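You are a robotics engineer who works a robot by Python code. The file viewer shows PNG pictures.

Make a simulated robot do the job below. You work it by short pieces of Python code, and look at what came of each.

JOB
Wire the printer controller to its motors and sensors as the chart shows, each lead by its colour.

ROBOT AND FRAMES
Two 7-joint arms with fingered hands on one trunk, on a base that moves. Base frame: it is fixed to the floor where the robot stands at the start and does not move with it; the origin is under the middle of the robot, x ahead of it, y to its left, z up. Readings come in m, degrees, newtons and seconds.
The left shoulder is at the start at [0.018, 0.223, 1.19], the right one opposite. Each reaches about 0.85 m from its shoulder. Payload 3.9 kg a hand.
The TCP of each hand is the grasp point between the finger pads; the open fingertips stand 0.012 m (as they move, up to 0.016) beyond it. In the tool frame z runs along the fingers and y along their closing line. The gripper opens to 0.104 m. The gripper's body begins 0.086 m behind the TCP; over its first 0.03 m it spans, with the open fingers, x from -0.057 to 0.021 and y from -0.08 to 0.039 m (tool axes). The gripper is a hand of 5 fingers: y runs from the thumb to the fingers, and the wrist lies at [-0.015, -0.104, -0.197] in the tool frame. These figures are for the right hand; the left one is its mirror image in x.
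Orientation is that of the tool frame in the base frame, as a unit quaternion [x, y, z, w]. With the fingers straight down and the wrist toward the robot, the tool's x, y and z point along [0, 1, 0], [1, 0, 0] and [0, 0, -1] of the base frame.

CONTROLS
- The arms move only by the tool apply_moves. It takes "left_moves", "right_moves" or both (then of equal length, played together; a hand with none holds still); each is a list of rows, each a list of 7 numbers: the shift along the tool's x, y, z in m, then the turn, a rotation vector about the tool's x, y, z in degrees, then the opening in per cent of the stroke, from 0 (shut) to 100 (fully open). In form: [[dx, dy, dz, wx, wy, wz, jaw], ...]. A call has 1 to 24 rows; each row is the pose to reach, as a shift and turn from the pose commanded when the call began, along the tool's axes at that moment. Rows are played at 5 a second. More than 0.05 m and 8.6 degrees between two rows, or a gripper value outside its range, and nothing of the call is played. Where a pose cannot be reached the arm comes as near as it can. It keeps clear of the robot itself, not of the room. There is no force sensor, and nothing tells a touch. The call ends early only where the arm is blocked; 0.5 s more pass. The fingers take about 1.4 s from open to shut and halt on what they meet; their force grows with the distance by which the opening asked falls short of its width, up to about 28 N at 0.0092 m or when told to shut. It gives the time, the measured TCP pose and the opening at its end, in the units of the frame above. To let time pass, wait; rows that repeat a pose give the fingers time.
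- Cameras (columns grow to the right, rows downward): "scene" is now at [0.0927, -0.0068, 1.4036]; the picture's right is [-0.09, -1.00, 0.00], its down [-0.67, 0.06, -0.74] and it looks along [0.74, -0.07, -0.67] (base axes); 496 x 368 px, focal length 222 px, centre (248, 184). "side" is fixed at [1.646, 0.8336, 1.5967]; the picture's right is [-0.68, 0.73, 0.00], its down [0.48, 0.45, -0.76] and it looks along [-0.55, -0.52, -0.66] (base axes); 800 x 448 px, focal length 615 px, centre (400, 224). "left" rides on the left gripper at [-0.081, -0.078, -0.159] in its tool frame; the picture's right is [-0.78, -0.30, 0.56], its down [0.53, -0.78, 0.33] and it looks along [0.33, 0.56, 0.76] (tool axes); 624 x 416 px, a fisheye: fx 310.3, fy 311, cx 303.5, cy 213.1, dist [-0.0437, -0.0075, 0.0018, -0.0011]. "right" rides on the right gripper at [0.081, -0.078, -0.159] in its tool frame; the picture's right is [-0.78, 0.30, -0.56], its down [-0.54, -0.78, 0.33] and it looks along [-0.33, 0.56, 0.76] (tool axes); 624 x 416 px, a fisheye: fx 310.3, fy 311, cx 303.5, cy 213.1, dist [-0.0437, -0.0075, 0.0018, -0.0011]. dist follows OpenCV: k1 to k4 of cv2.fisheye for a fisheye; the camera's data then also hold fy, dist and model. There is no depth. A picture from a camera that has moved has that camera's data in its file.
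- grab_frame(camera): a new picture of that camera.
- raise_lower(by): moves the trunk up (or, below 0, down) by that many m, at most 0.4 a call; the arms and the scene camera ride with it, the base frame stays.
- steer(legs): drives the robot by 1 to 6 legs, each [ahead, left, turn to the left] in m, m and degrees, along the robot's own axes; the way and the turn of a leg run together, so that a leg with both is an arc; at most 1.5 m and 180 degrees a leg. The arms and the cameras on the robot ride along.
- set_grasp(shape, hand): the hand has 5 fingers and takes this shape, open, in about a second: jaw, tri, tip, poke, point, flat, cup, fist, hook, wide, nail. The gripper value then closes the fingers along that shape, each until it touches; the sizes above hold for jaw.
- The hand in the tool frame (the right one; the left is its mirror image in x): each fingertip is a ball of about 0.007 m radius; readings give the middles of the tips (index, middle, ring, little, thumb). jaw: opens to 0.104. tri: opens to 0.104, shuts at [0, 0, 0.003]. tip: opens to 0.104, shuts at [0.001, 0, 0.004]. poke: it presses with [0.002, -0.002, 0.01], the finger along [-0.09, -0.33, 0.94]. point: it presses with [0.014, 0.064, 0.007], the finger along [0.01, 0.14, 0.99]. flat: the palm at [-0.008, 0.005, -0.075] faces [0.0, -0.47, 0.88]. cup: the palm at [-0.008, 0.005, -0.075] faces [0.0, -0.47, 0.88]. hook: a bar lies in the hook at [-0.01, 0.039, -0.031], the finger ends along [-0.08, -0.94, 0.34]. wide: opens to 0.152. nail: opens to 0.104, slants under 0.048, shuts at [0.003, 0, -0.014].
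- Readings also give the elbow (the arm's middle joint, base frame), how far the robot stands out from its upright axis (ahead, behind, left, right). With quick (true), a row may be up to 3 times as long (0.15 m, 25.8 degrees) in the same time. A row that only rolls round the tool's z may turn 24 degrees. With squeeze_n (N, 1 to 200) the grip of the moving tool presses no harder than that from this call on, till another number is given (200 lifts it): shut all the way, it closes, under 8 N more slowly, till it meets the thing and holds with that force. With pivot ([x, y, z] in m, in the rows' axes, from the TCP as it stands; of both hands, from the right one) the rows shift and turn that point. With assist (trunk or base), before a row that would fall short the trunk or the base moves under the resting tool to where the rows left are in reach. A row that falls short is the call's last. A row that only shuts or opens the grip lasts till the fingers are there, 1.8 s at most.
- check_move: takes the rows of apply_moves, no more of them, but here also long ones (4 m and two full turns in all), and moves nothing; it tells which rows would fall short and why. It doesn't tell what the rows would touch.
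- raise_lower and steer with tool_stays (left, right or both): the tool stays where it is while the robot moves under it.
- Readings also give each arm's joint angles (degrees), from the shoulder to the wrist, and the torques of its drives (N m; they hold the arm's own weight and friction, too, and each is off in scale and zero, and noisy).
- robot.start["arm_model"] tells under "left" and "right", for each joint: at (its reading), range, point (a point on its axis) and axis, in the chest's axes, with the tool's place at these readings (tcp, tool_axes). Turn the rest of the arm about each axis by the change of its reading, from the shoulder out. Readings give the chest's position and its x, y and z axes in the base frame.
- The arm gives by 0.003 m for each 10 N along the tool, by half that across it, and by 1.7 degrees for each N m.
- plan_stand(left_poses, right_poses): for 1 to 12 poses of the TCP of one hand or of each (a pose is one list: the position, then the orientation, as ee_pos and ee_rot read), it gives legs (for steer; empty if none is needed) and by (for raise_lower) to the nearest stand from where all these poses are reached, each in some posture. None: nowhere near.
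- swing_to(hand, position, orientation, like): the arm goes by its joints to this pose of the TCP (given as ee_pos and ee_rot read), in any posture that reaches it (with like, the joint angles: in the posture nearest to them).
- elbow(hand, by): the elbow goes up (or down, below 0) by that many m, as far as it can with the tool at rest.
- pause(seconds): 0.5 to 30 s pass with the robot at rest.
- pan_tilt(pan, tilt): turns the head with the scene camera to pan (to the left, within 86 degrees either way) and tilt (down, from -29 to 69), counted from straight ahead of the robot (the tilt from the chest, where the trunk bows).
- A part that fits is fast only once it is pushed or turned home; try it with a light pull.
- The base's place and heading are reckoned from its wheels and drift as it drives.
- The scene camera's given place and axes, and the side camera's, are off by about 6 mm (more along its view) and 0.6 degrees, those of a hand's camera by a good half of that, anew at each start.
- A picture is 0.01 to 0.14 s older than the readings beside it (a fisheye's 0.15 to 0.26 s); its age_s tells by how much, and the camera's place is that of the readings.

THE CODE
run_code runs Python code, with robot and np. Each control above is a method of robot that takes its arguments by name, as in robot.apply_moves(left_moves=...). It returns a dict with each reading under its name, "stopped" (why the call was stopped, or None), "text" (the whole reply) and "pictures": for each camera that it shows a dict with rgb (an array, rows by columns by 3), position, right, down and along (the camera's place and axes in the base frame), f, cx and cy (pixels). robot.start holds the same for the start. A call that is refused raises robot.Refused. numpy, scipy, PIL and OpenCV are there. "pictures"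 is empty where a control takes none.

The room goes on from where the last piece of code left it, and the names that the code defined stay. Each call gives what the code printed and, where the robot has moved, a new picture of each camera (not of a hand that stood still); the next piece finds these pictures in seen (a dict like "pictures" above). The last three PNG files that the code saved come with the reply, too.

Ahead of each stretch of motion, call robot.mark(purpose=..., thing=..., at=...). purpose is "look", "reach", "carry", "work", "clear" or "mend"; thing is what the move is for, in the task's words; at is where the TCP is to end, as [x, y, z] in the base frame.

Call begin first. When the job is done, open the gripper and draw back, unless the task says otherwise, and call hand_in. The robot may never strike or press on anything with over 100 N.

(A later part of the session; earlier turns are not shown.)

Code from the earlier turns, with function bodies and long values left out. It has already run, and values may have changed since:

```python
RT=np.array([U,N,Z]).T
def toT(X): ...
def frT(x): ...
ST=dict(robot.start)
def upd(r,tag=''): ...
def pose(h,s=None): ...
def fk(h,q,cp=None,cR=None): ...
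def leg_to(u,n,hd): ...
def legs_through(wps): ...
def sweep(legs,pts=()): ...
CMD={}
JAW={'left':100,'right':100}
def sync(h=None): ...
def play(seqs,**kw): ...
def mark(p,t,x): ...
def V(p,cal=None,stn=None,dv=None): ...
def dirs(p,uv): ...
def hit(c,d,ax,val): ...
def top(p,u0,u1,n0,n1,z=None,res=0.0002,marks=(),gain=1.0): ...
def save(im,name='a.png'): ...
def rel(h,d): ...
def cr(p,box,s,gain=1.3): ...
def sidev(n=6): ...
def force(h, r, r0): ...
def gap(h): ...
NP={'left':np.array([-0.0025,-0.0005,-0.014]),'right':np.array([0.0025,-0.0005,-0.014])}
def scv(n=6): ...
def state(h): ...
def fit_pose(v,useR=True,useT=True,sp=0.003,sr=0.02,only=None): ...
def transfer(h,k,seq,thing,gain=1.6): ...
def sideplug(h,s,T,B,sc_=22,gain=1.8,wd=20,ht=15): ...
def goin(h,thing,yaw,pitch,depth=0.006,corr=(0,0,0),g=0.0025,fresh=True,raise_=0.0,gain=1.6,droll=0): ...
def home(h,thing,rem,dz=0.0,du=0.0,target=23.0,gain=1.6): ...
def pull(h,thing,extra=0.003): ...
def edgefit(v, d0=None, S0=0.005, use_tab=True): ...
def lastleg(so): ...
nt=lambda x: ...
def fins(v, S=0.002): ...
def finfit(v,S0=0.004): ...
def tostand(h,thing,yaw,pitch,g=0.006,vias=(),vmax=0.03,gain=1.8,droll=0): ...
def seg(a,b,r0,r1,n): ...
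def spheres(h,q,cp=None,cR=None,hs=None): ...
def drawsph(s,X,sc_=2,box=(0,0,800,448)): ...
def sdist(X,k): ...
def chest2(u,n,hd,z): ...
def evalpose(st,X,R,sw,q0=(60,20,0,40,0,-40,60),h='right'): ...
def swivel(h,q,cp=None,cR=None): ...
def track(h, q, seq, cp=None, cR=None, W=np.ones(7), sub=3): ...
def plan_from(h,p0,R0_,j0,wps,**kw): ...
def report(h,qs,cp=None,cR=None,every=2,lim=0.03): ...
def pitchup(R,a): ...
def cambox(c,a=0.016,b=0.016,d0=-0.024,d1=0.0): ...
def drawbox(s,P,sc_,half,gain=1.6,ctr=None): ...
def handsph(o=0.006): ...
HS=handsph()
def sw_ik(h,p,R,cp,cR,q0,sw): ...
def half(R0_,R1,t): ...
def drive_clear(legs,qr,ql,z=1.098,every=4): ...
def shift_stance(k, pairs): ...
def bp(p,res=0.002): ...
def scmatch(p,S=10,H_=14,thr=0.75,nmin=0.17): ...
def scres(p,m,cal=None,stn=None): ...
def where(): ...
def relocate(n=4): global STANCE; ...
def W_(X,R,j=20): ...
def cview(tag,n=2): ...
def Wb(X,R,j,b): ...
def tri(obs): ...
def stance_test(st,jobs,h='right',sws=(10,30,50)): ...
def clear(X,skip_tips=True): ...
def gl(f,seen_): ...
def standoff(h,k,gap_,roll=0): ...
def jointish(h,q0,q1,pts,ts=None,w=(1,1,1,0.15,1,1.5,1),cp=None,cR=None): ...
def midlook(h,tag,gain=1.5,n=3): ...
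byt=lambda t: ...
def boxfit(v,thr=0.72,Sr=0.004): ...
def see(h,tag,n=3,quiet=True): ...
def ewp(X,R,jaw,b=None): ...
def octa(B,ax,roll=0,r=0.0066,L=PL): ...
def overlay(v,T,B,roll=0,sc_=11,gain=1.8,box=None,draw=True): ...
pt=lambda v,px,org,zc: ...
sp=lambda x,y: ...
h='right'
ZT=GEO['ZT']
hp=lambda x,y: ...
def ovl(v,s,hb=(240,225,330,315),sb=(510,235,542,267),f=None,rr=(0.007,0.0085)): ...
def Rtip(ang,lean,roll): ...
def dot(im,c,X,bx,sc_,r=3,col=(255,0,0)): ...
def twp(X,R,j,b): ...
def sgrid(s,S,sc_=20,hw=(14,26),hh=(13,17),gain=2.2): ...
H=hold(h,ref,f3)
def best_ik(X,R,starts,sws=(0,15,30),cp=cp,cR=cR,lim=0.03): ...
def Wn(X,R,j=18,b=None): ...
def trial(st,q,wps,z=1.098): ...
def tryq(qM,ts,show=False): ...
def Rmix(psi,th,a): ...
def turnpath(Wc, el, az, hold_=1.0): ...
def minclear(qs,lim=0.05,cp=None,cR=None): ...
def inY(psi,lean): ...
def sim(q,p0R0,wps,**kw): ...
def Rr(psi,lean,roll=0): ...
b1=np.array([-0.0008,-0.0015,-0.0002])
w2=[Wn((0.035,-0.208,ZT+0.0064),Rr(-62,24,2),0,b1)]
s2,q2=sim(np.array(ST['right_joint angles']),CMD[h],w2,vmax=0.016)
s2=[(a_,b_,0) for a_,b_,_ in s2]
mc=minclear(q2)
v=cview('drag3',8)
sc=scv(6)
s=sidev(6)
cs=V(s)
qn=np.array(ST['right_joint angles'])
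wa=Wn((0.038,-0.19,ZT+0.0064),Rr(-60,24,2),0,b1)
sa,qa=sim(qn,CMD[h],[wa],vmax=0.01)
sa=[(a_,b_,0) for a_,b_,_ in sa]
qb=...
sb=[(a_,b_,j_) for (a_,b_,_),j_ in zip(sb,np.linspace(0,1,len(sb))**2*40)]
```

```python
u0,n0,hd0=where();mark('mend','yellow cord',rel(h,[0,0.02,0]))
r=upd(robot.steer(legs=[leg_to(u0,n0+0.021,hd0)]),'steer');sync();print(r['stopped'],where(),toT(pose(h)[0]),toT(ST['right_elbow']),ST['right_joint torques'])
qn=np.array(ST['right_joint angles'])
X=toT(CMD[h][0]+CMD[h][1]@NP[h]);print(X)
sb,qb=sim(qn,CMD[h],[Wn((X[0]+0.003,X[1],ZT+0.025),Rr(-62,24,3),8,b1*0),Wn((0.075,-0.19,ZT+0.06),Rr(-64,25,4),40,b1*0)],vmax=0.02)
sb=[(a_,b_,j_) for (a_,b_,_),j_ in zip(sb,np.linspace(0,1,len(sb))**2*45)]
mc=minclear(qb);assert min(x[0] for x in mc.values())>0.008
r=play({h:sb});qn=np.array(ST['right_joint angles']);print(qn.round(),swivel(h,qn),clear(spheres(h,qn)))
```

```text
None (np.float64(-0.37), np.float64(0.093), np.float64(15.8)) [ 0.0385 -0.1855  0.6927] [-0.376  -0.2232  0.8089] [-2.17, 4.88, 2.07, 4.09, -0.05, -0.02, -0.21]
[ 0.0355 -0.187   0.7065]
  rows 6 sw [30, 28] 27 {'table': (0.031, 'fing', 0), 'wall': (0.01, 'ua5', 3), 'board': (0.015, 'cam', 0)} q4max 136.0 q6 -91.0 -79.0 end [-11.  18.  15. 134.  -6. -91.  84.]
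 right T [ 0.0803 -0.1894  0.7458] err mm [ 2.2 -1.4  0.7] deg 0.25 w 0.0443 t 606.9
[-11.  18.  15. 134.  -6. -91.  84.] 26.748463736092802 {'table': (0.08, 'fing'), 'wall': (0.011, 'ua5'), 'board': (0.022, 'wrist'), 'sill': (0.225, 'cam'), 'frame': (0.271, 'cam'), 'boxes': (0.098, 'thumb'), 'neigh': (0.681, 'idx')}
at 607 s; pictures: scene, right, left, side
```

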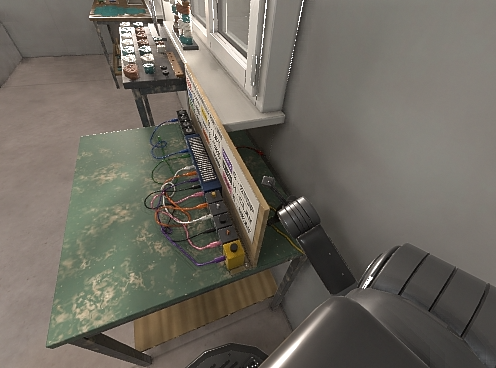

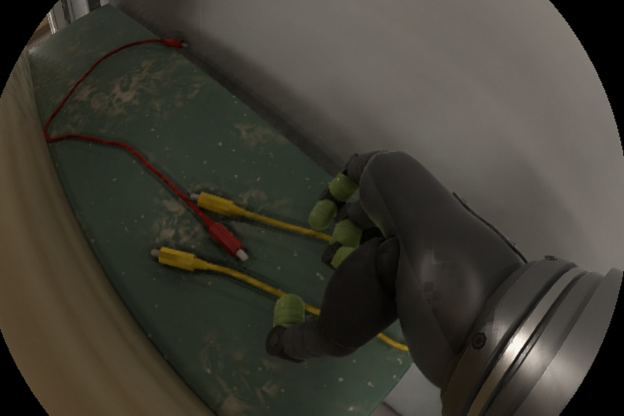

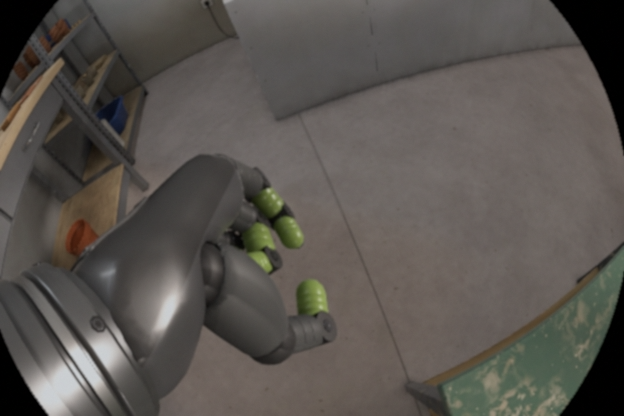

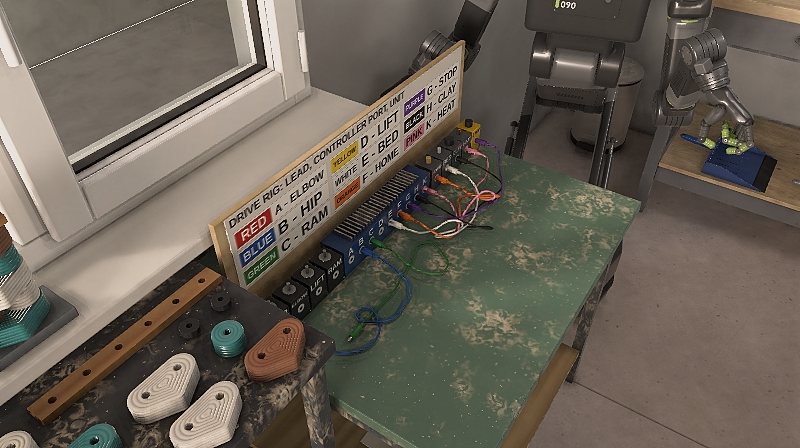

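```python
v=cview('rel',6);im1=top(v,-0.08,0.45,-0.30,-0.07,z=ZT+0.005,res=0.0004,gain=2.2)
u0,n0,hd0=where();leg=leg_to(u0-0.19,n0+0.02,hd0);print(np.round(leg,3),drive_clear([leg],qn,np.array(ST['left_joint angles']),every=2))
mark('reach','yellow loop',rel(h,[-0.19,0.02,0]));r=upd(robot.steer(legs=[leg]),'steer');print(r['stopped']);sc=relocate(6);sync();print(toT(pose(h)[0]),toT(ST['right_elbow']))
v=cview('loop',8);save(cr(v,(0,0,624,416),2.2,1.5),'a.png');save(np.vstack([im1,top(v,-0.23,0.30,-0.30,-0.07,z=ZT+0.002,res=0.0004,gain=2.0)[:,:im1.shape[1]]]),'b.png');save(cr(sc,(200,110,320,250),6,1.6),'c.png')
```

```text
[-0.177  0.071  0.007] {('right', 'table'): (0.046, 'idx', np.float64(-0.37), np.float64(0.09)), ('right', 'wall'): (0.008, 'ua5', np.float64(-0.37), np.float64(0.09)), ('right', 'board'): (0.019, 'cam', np.float64(-0.46), np.float64(0.1)), ('right', 'boxes'): (0.093, 'thumb', np.float64(-0.44), np.float64(0.1))}
None
stance 9 (np.float64(-0.555), np.float64(0.118), np.float64(16.1)) 176 0.16
[-0.1099 -0.1696  0.7468] [-0.5001 -0.2057  0.7959]
at 609 s; pictures: scene, right, left, side, a.png, b.png, c.png
```

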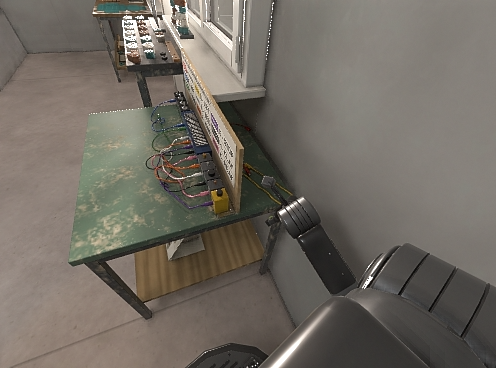

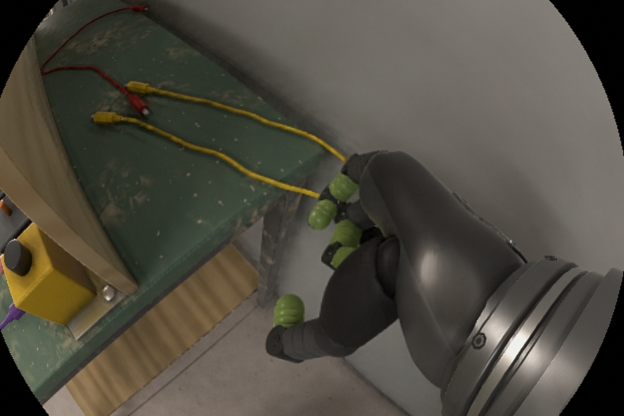

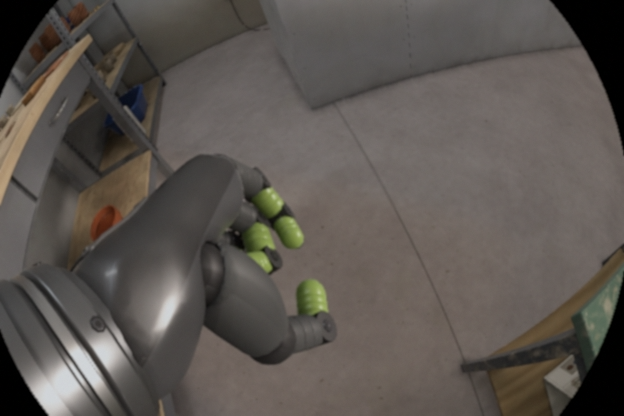

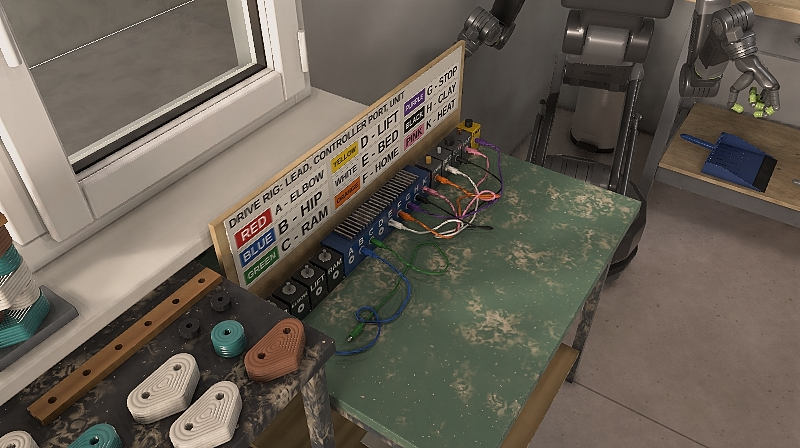

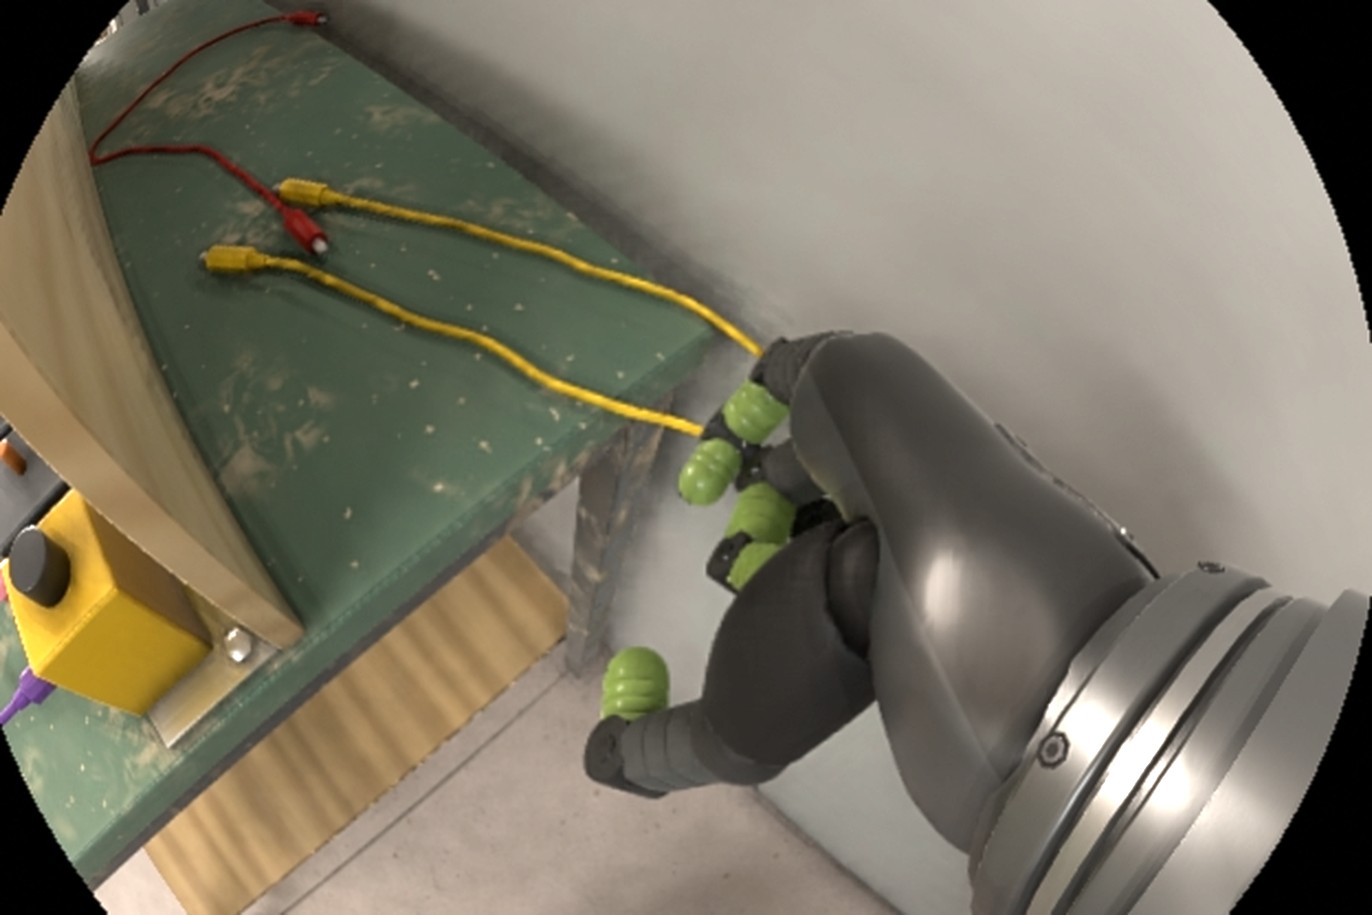

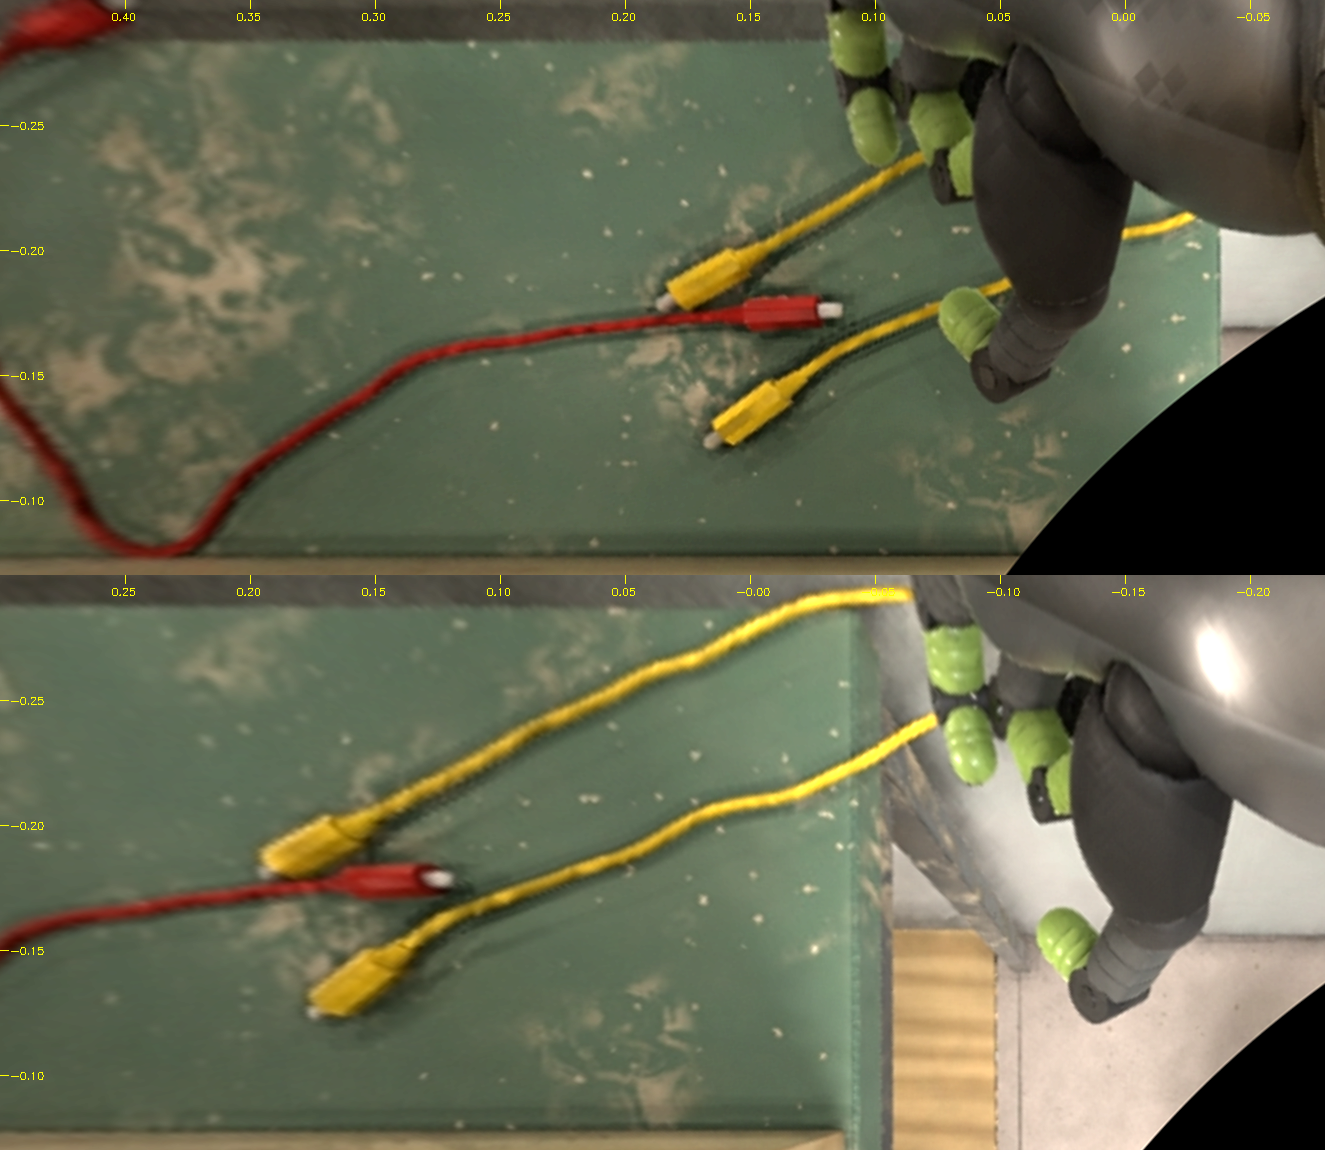

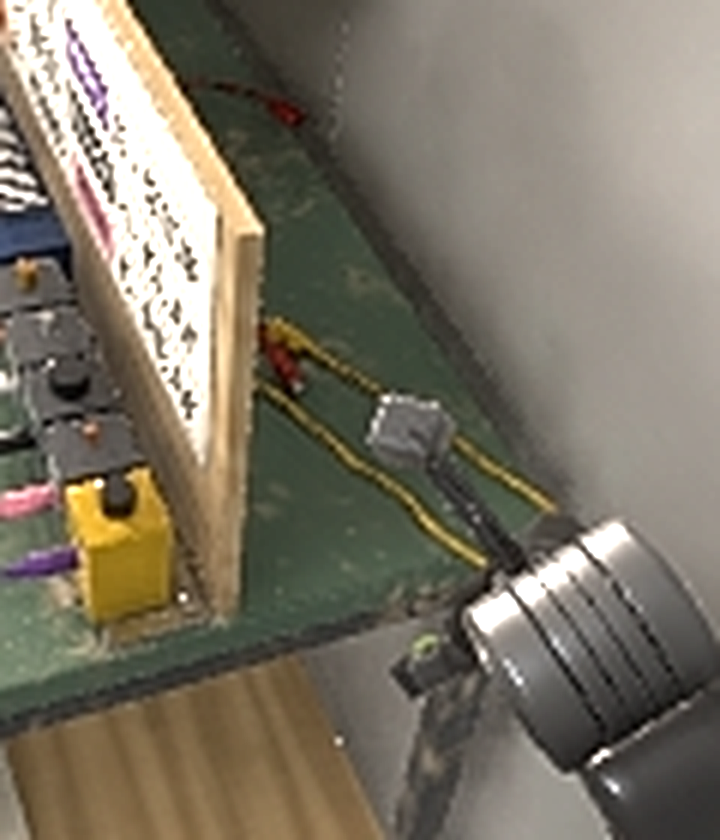

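```python
mark('reach','yellow loop',frT([-0.064,-0.23,ZT-0.02]));upd(robot.set_grasp(shape='tip',hand=h));JAW[h]=100;qn=np.array(ST['right_joint angles'])
HST=HS.copy();HST[:5]=[[0.001,0.023,0.005,0.008],[0.003,0.036,-0.016,0.009],[0.004,0.047,-0.042,0.01],[0.004,0.036,-0.068,0.012],[0.004,0.025,-0.09,0.014]];HST[14:17]=[[0,-0.023,0.005,0.009],[0.008,-0.032,-0.014,0.009],[0.006,-0.044,-0.04,0.011]]
HSN=HS.copy();HS=HST
def Wt(X,R,j,off=(0.001,0,0.004),b=np.zeros(3)): return (frT(np.array(X)-b)-R@np.array(off),R,j)
Rk=Rr(-90,15,-10);IDX=(0.001,0.0225,0.005)
w=[Wt((-0.04,-0.215,ZT+0.05),Rk,30,IDX)];s1,q1=sim(qn,CMD[h],w,vmax=0.025,wmax=7);s1=[(a_,b_,j_) for (a_,b_,_),j_ in zip(s1,np.linspace(90,30,len(s1)))]
s2,q2=sim(q1[-1],s1[-1],[Wt((-0.062,-0.254,ZT+0.02),Rk,30,IDX),Wt((-0.062,-0.254,ZT-0.02),Rk,30,IDX)],vmax=0.02)
print(clear(spheres(h,q2[-1]),False))
mc=minclear(q1);assert min(x[0] for x in mc.values())>0.012
r=play({h:s1});v=cview('loop2',8);save(cr(v,(150,100,450,350),4,1.3),'a.png');save(top(v,-0.15,0.1,-0.31,-0.15,z=ZT+0.002,res=0.0002,gain=1.6),'b.png')
```

```text
rows 7 sw [25, 20, 18] 18 {'wall': (0.029, 'ua5', 0), 'board': (-0.02, 'cam', 7)} q4max 133.0 q6 -113.0 -93.0 end [  15.   16.   -1.  110.  -36. -113.   92.]
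  rows 7 sw [19, 22, 21] 21 {'board': (-0.02, 'cam', 0), 'wall': (0.013, 'idx', 4)} q4max 112.0 q6 -112.0 -101.0 end [   5.   17.    4.  105.  -33. -101.   99.]
{'table': (0.009, 'thumb'), 'wall': (0.013, 'idx'), 'board': (0.019, 'cam'), 'sill': (0.314, 'cam'), 'frame': (0.364, 'cam'), 'boxes': (0.064, 'cam'), 'neigh': (0.783, 'cam')}
Traceback (most recent call last):
  File "code348", line 9, in <module>
    mc=minclear(q1);assert min(x[0] for x in mc.values())>0.012
                           ^^^^^^^^^^^^^^^^^^^^^^^^^^^^^^^^^^^^
AssertionError
at 610 s; pictures: scene, right, side
```

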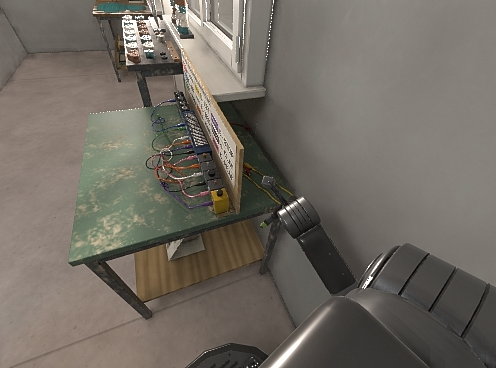

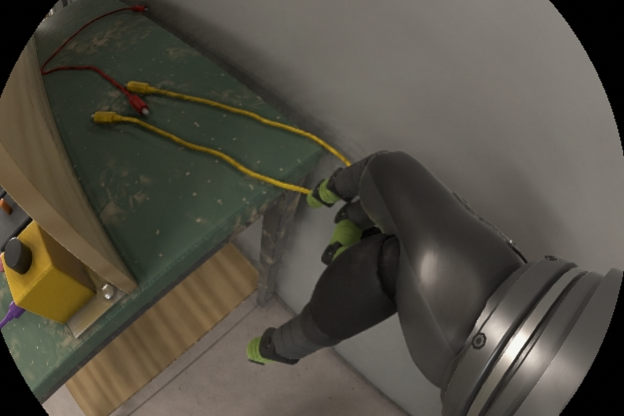

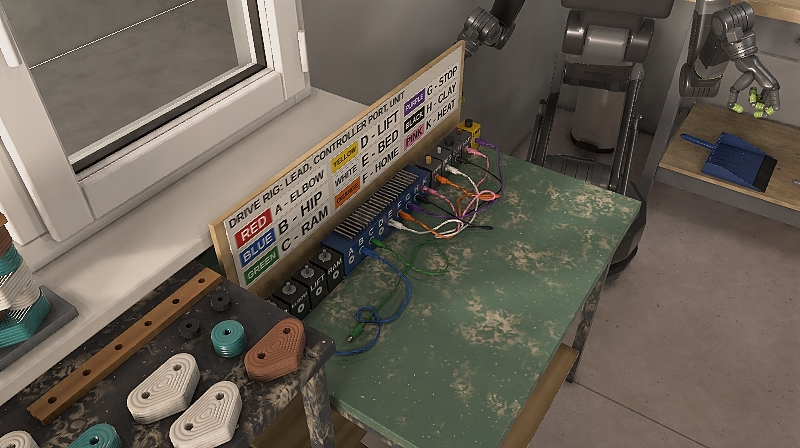

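```python
Rk=Rr(-88,23,-7)
w=[Wt((-0.085,-0.228,ZT+0.042),Rr(-76,24,-1),55,IDX),Wt((-0.072,-0.24,ZT+0.032),Rk,30,IDX)];s1,q1=sim(qn,CMD[h],w,vmax=0.02,wmax=6);s1=[(a_,b_,j_) for (a_,b_,_),j_ in zip(s1,np.interp(np.linspace(0,1,len(s1)),[0,0.5,1],[75,35,30]))]
s2,q2=sim(q1[-1],s1[-1],[Wt((-0.062,-0.254,ZT+0.015),Rk,30,IDX),Wt((-0.062,-0.254,ZT-0.018),Rk,30,IDX)],vmax=0.02)
print(clear(spheres(h,q2[-1]),False))
mc=minclear(q1);assert min(x[0] for x in mc.values())>0.012
r=play({h:s1});v=cview('loop2',8);save(cr(v,(150,100,450,350),4,1.3),'a.png');save(top(v,-0.15,0.1,-0.31,-0.15,z=ZT+0.002,res=0.0002,gain=1.6),'b.png')
```

```text
rows 7 sw [26, 22, 19] 19 {'wall': (0.023, 'idx', 5), 'board': (0.026, 'cam', 7)} q4max 134.0 q6 -100.0 -91.0 end [   1.   15.    7.  120.  -32. -100.   96.]
  rows 5 sw [19, 20] 20 {'wall': (0.01, 'idx', 2), 'board': (0.026, 'cam', 0)} q4max 119.0 q6 -99.0 -91.0 end [ -0.  14.   8. 111. -32. -91. 101.]
{'table': (0.012, 'idx'), 'wall': (0.01, 'idx'), 'board': (0.032, 'cam'), 'sill': (0.342, 'cam'), 'frame': (0.389, 'cam'), 'boxes': (0.083, 'cam'), 'neigh': (0.814, 'cam')}
 right T [-0.0752 -0.2163  0.7308] err mm [ 0.5  1.  -1.4] deg 0.32 w 0.0297 t 611.9
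at 612 s; pictures: scene, right, side, a.png, b.png
```

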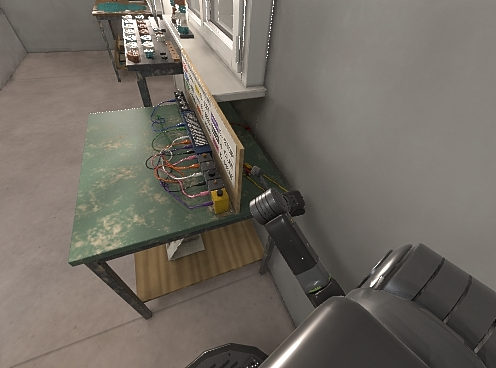

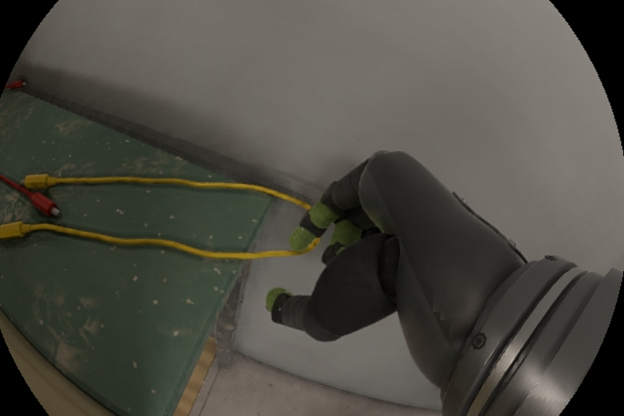

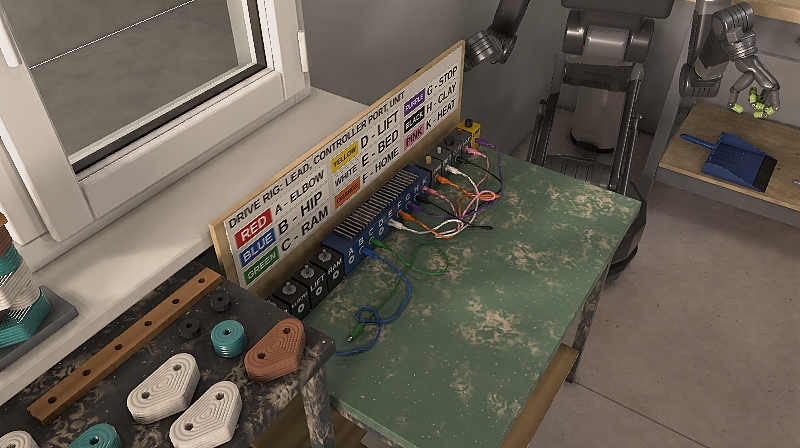

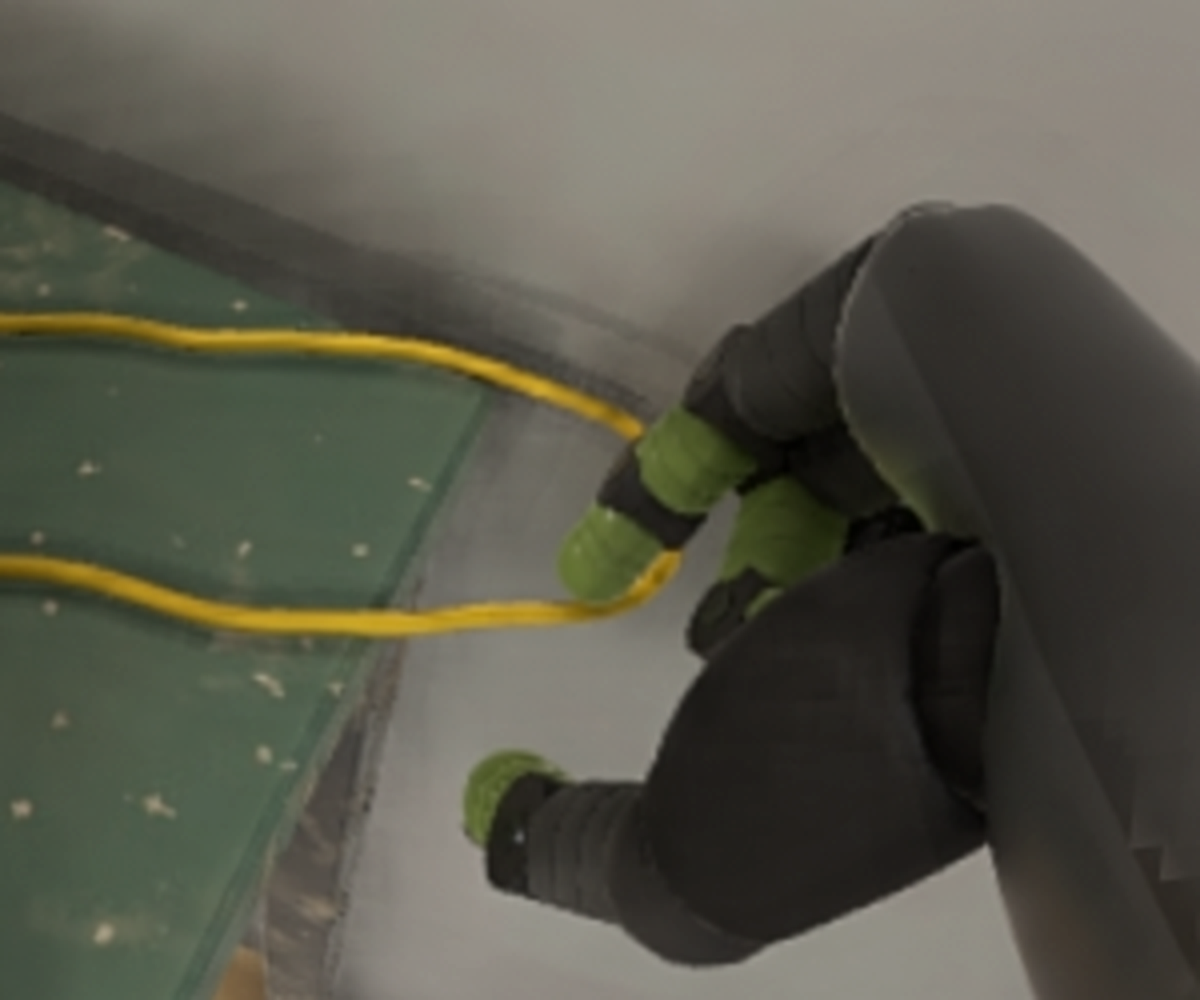

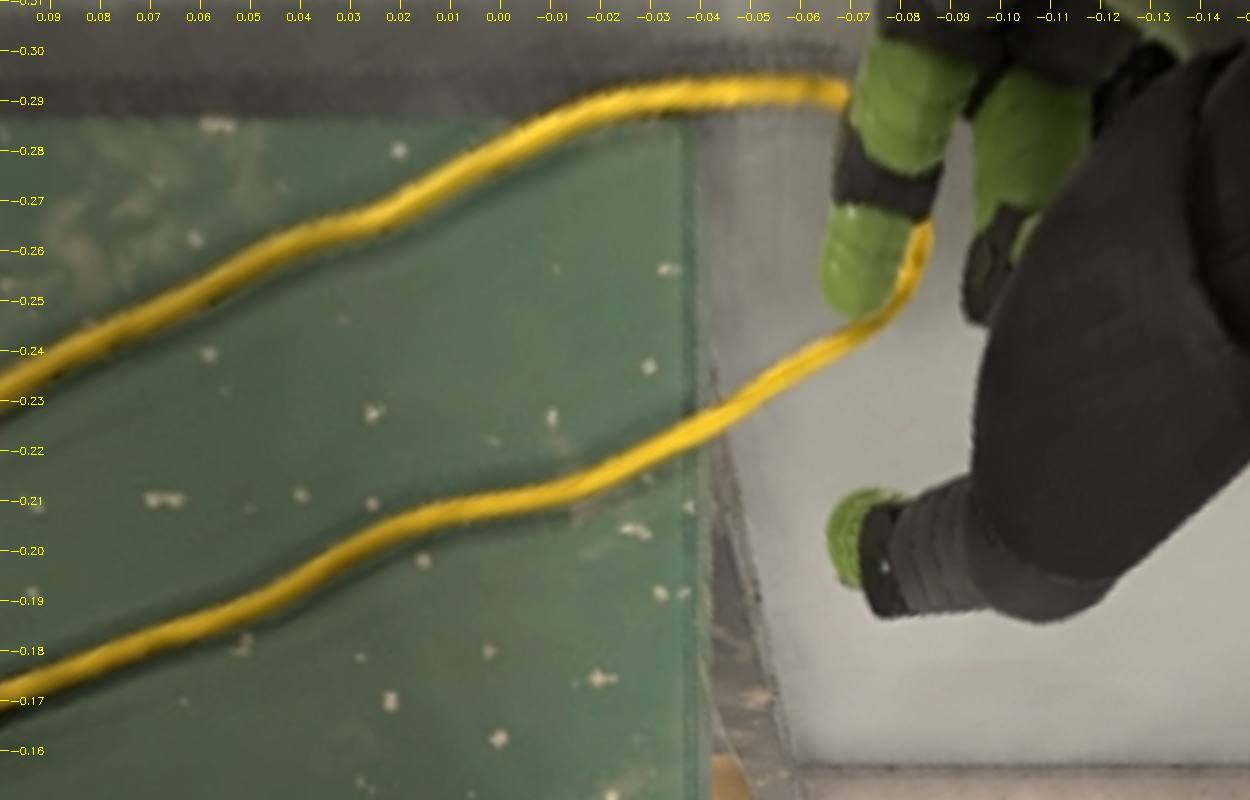

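```python
qn=np.array(ST['right_joint angles'])
s2,q2=sim(qn,CMD[h],[Wt((-0.065,-0.252,ZT+0.014),Rk,28,IDX),Wt((-0.058,-0.251,ZT-0.016),Rk,28,IDX)],vmax=0.012);s2=[(a_,b_,29) for a_,b_,_ in s2]
mark('reach','yellow loop',s2[-1][0]);r0=dict(ST);r=play({h:s2});print(force(h,r,r0))
v=cview('loop3',3);a1=cr(v,(220,150,400,340),4,1.5)
r=play({h:[(CMD[h][0]+RT@np.array([-0.001,0.004,0]),CMD[h][1],0)]},squeeze_n=10);print(gap(h),force(h,r,r0))
v=cview('loop4',3);save(np.hstack([a1,cr(v,(220,150,400,340),4,1.5)]),'a.png')
```

```text
rows 7 sw [19, 20, 20] 20 {'wall': (0.011, 'idx', 4), 'board': (0.026, 'cam', 0)} q4max 119.0 q6 -99.0 -91.0 end [  1.  14.   8. 111. -32. -91. 101.]
 right T [-0.0608 -0.2268  0.6817] err mm [ 0.9  1.5 -2.5] deg 0.3 w 0.0297 t 613.7
[-1.1  0.4  1. ]
 right T [-0.062  -0.225   0.6833] err mm [ 0.6 -0.8 -0.9] deg 0.3 w 0.0138 t 614.4
0.0294 [-0.9  0.7  0.8]
at 616 s; pictures: scene, right, side, a.png
```

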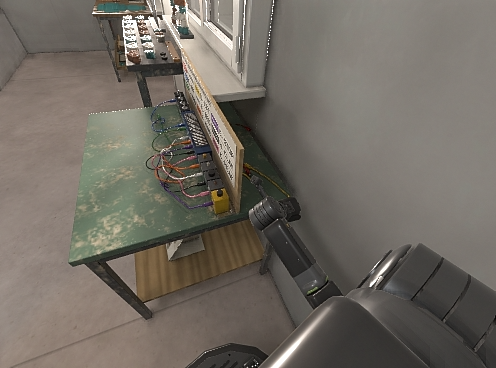

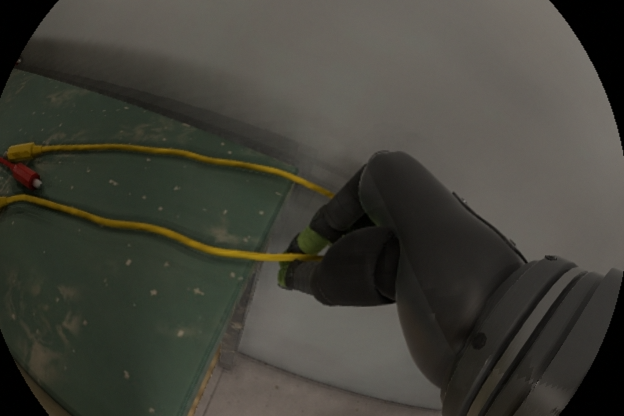

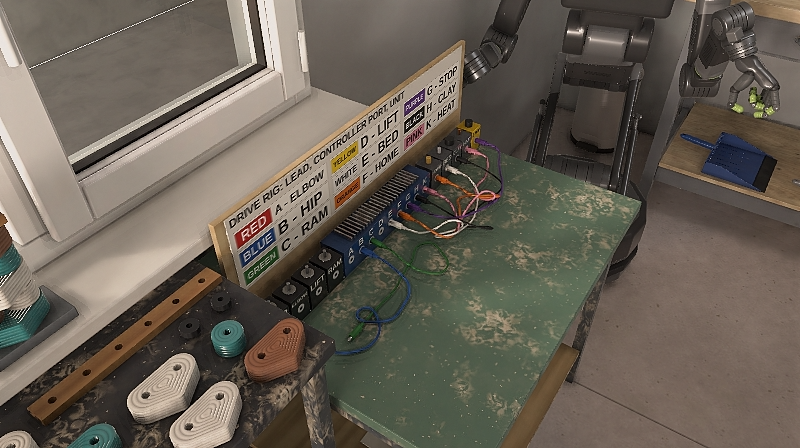

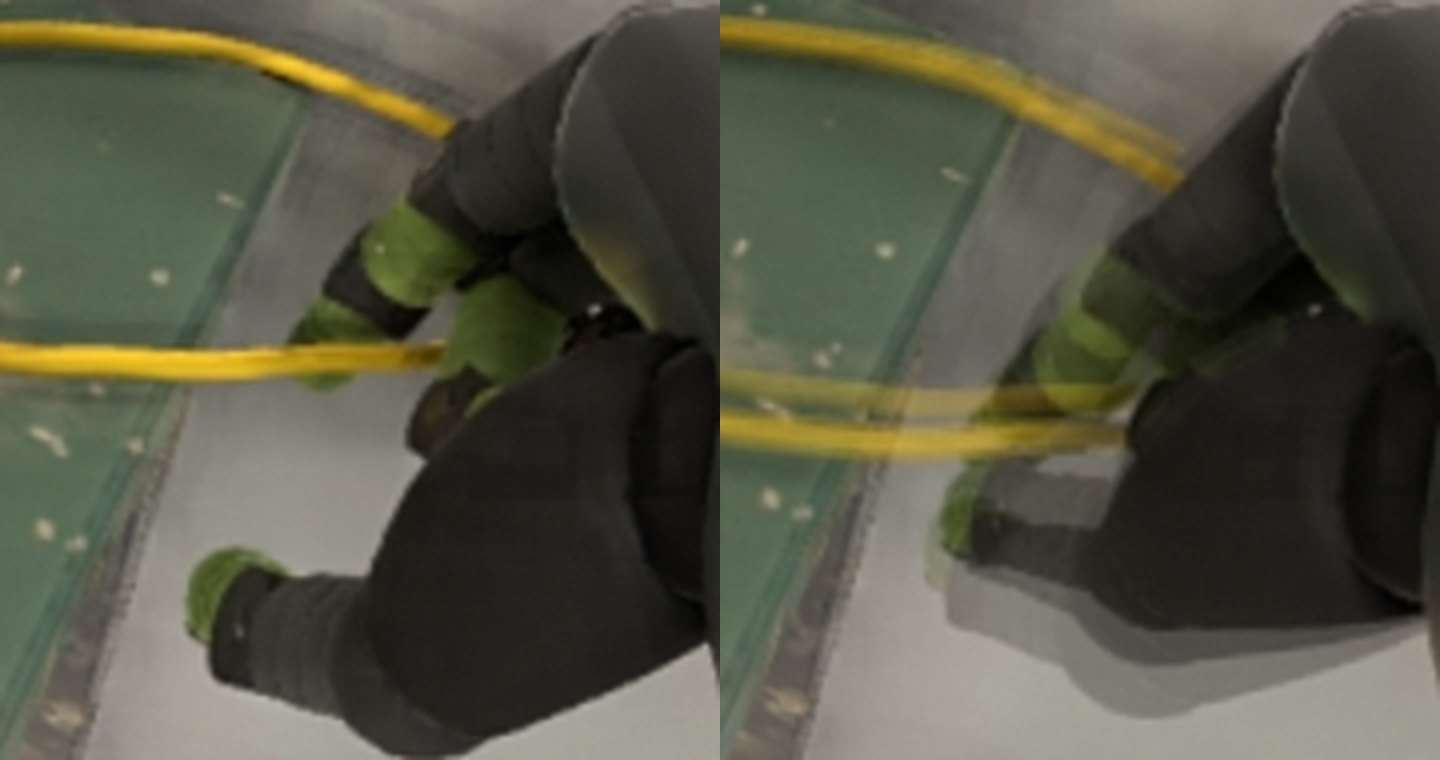

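```python
v=cview('loop5',4);save(cr(v,(220,150,400,340),4.5,1.8),'a.png');qn=np.array(ST['right_joint angles'])
HS=HST.copy();HS[:3,1]-=[0.016,0.013,0.007];HS[14:16,1]+=[0.016,0.012]
up1=[Wt((-0.062,-0.224,ZT+0.025),Rr(-84,25,-4),0),Wt((-0.04,-0.222,0.79),pitchup(Rr(-76,27,0),3),0),Wt((0.005,-0.215,0.89),pitchup(Rr(-70,28,2),12),0),Wt((0.04,-0.205,0.99),pitchup(Rr(-68,28,2),24),0),Wt((0.055,-0.195,1.09),pitchup(Rr(-68,28,2),34),0)]
s1,q1=sim(qn,CMD[h],up1,vmax=0.028,wmax=6);s1=[(a_,b_,0) for a_,b_,_ in s1]
s2,q2=sim(q1[-1],s1[-1],[Wt((0.06,-0.18,1.22),pitchup(Rr(-68,28,2),45),0),Wt((0.06,-0.15,1.35),pitchup(Rr(-68,28,2),55),0)],vmax=0.035,wmax=6);s2=[(a_,b_,0) for a_,b_,_ in s2]
```

```text
rows 18 sw [20, 23, 23, 22, 20, 19] 19 {'wall': (0.008, 'fing', 7), 'board': (0.025, 'cam', 0)} q4max 129.0 q6 -99.0 -92.0 end [ 39.  32.  13. 128.  -4. -99.  82.]
  rows 10 sw [18, 17, 17, 17] 17 {'wall': (0.022, 'ua5', 0)} q4max 128.0 q6 -101.0 -99.0 end [  81.   31.   -6.  113.  -11. -100.   82.]
at 616 s; pictures: a.png
```

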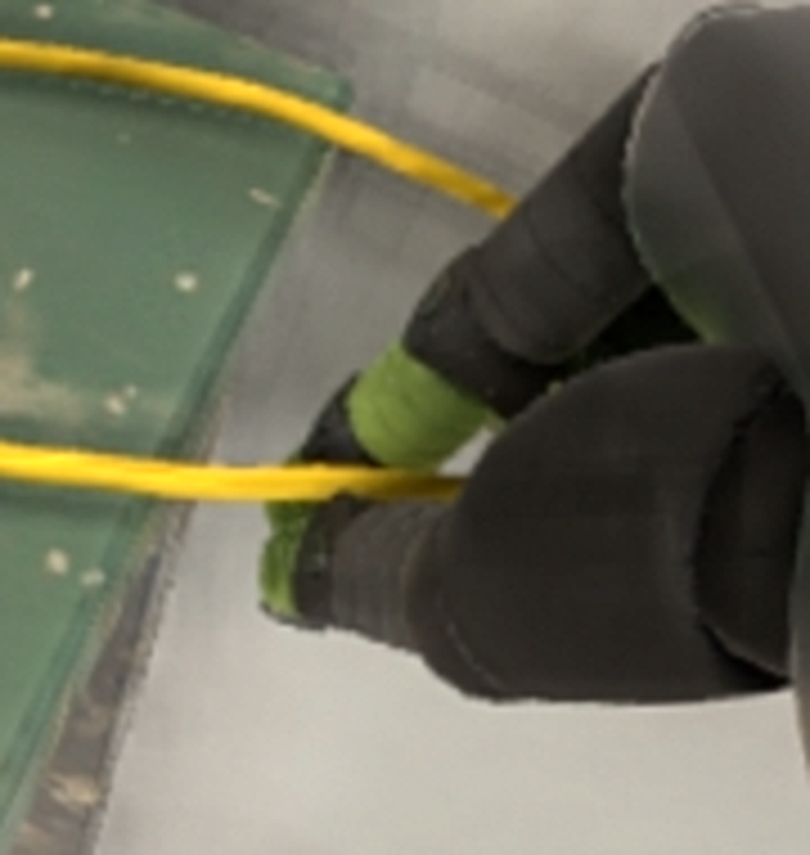

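```python
up1=[Wt((-0.062,-0.222,ZT+0.025),Rr(-84,25,-4),0),Wt((-0.04,-0.215,0.79),pitchup(Rr(-77,27,0),3),0),Wt((0.005,-0.208,0.89),pitchup(Rr(-72,28,2),12),0),Wt((0.04,-0.2,0.99),pitchup(Rr(-70,28,2),24),0),Wt((0.055,-0.19,1.08),pitchup(Rr(-70,28,2),33),0)]
s1,q1=sim(qn,CMD[h],up1,vmax=0.028,wmax=6);s1=[(a_,b_,0) for a_,b_,_ in s1]
mc=minclear(q1);assert min(x[0] for x in mc.values())>0.012
mark('carry','yellow lead',s1[-1][0]);r=play({h:s1});print(gap(h),np.round(ST['right_joint angles']),toT(ST['right_elbow']))
sc=scv(4);save(cr(sc,(190,40,330,250),4.6,1.6),'a.png')
```

```text
rows 17 sw [20, 22, 22, 20, 19, 18] 18 {'wall': (0.018, 'fing', 4), 'board': (0.025, 'cam', 0)} q4max 129.0 q6 -100.0 -92.0 end [  39.   30.   12.  128.   -7. -100.   83.]
 right T [ 0.0522 -0.1885  1.0788] err mm [ 1.1  2.5 -2.4] deg 0.46 w 0.0003 t 620.7
0.0104 [  39.   30.   12.  128.   -8. -101.   83.] [-0.2464 -0.2018  0.8711]
at 622 s; pictures: scene, right, side, a.png
```

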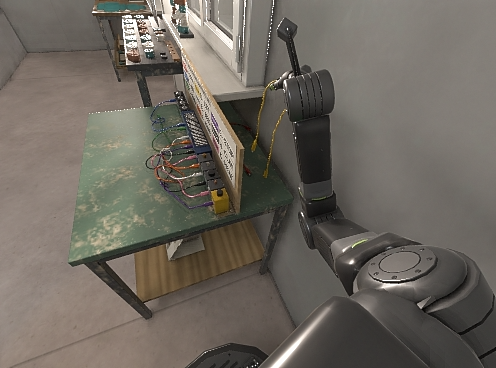

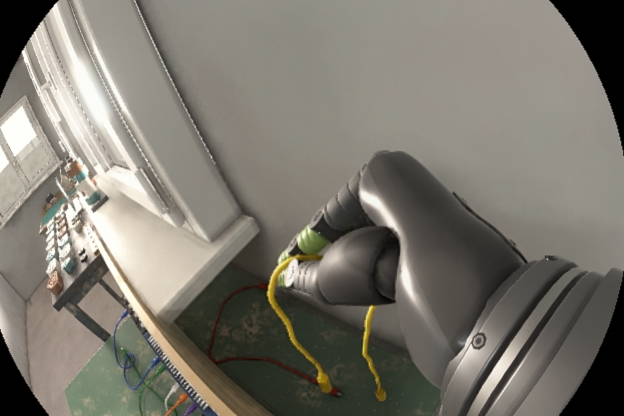

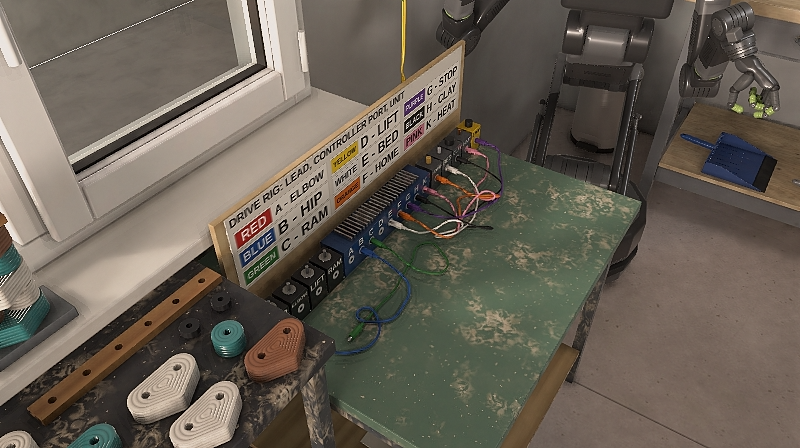

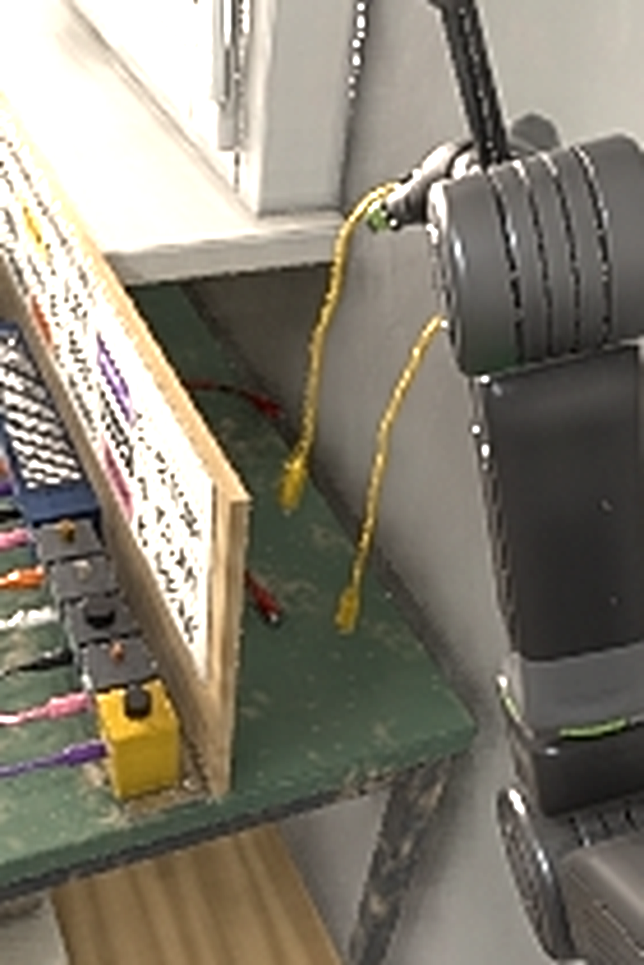

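```python
v=cview('hang',4);sc=scv(4)
A1=tri([(v,(381,399)),(sc,(190+345/4.6-.5,40+630/4.6-.5))]);A2=tri([(v,(324,390)),(sc,(190+290/4.6-.5,40+508/4.6-.5))]);print(A1,A2,toT(pose(h)[0]))
qn=np.array(ST['right_joint angles'])
s2,q2=sim(qn,CMD[h],[Wt((0.06,-0.175,1.23),pitchup(Rr(-68,28,2),46),0),Wt((0.06,-0.13,1.375),pitchup(Rr(-66,28,2),57),0)],vmax=0.04,wmax=6);s2=[(a_,b_,0) for a_,b_,_ in s2]
L=(-0.40,0.47,4)
legs=legs_through([L]);print(np.round(legs,3),sweep(legs)[:,3].min(),drive_clear(legs,q2[-1],np.array(ST['left_joint angles'])))
cp,cR=chest2(*L,1.098);p_,R_,_=fk(h,q2[-1],cp,cR);print(toT(p_))
def simL(q,pR,wps,**kw):
    s=plan_from(h,pR[0],pR[1],0,wps,**kw);qs=track(h,q,s,cp,cR,sub=1);a=np.array(qs);print('  rows',len(s),'sw',[round(swivel(h,x,cp,cR)) for x in qs[::3]],minclear([q]+qs,0.035,cp,cR),'min',a.min(0).round(),'max',a.max(0).round());return s,qs
lay=[Wt((0.27,0.29,1.2),pitchup(Rr(-85,28,2),45),0),Wt((0.33,0.31,1.04),pitchup(Rr(-88,28,2),30),0),Wt((0.27,0.31,0.9),pitchup(Rr(-88,28,2),16),0),Wt((0.16,0.31,0.77),pitchup(Rr(-88,28,2),4),0),Wt((0.08,0.31,0.712),Rr(-88,24,2),0)]
s3,q3=simL(q2[-1],(p_,R_),lay)
```

```text
[ 0.0364 -0.1953  0.7629] [ 0.0789 -0.1573  0.8577] [ 0.0522 -0.1885  1.0788]
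  rows 10 sw [17, 16, 16, 17] 17 {'wall': (0.034, 'fing', 0)} q4max 128.0 q6 -102.0 -98.0 end [ 85.  29.  -8. 111. -12. -98.  81.]
[[  0.215   0.32  -12.168]] 0.3619018007770272 {('right', 'wall'): (0.092, 'ua5', np.float64(-0.55), np.float64(0.13)), ('right', 'board'): (0.052, 'ua5', np.float64(-0.5), np.float64(0.27))}
[0.1507 0.1041 1.3691]
  rows 24 sw [19, 25, 26, 24, 22, 21, 19, 17] {} min [  21.    2.  -31.   78.  -32. -114.   82.] max [ 85.  27.  -9. 111. -14. -97. 117.]
at 622 s; pictures: none, as the robot has not moved
```

```python
mark('carry','yellow lead',frT([0.08,0.29,0.712]));r=play({h:s2});qn=np.array(ST['right_joint angles'])
legs=legs_through([L]);dc=drive_clear(legs,qn,np.array(ST['left_joint angles']),every=2);print(dc)
assert min([x[0] for x in dc.values()]+[1])>0.035
r=upd(robot.steer(legs=legs),'steer');print(r['stopped'],r['time_s']);sc=relocate(6);sync();print(toT(pose(h)[0]))
qn=np.array(ST['right_joint angles'])
lay=[Wt((0.28,0.25,1.22),pitchup(Rr(-80,28,2),52),0),Wt((0.36,0.285,1.06),pitchup(Rr(-85,28,2),40),0),Wt((0.275,0.29,0.92),pitchup(Rr(-88,28,2),25),0),Wt((0.165,0.29,0.79),pitchup(Rr(-88,28,2),10),0),Wt((0.075,0.29,0.716),Rr(-88,27,2),0)]
s3,q3=sim(qn,CMD[h],lay,vmax=0.035,wmax=6)
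```

```text
right T [ 0.0579 -0.1296  1.3721] err mm [ 1.9  1.6 -2.5] deg 0.22 w 0.0003 t 624.6
{('right', 'wall'): (0.096, 'ua5', np.float64(-0.55), np.float64(0.13)), ('right', 'board'): (0.051, 'ua5', np.float64(-0.51), np.float64(0.25))}
None 627.9
stance 10 (np.float64(-0.399), np.float64(0.466), np.float64(3.5)) 240 0.12
[0.15   0.0974 1.3728]
  rows 28 sw [18, 22, 23, 23, 22, 20, 19, 17, 15, 13] 13 {} q4max 111.0 q6 -110.0 -83.0 end [  17.    7.  -29.  110.  -34. -110.  115.]
at 630 s; pictures: scene, right, left, side
```

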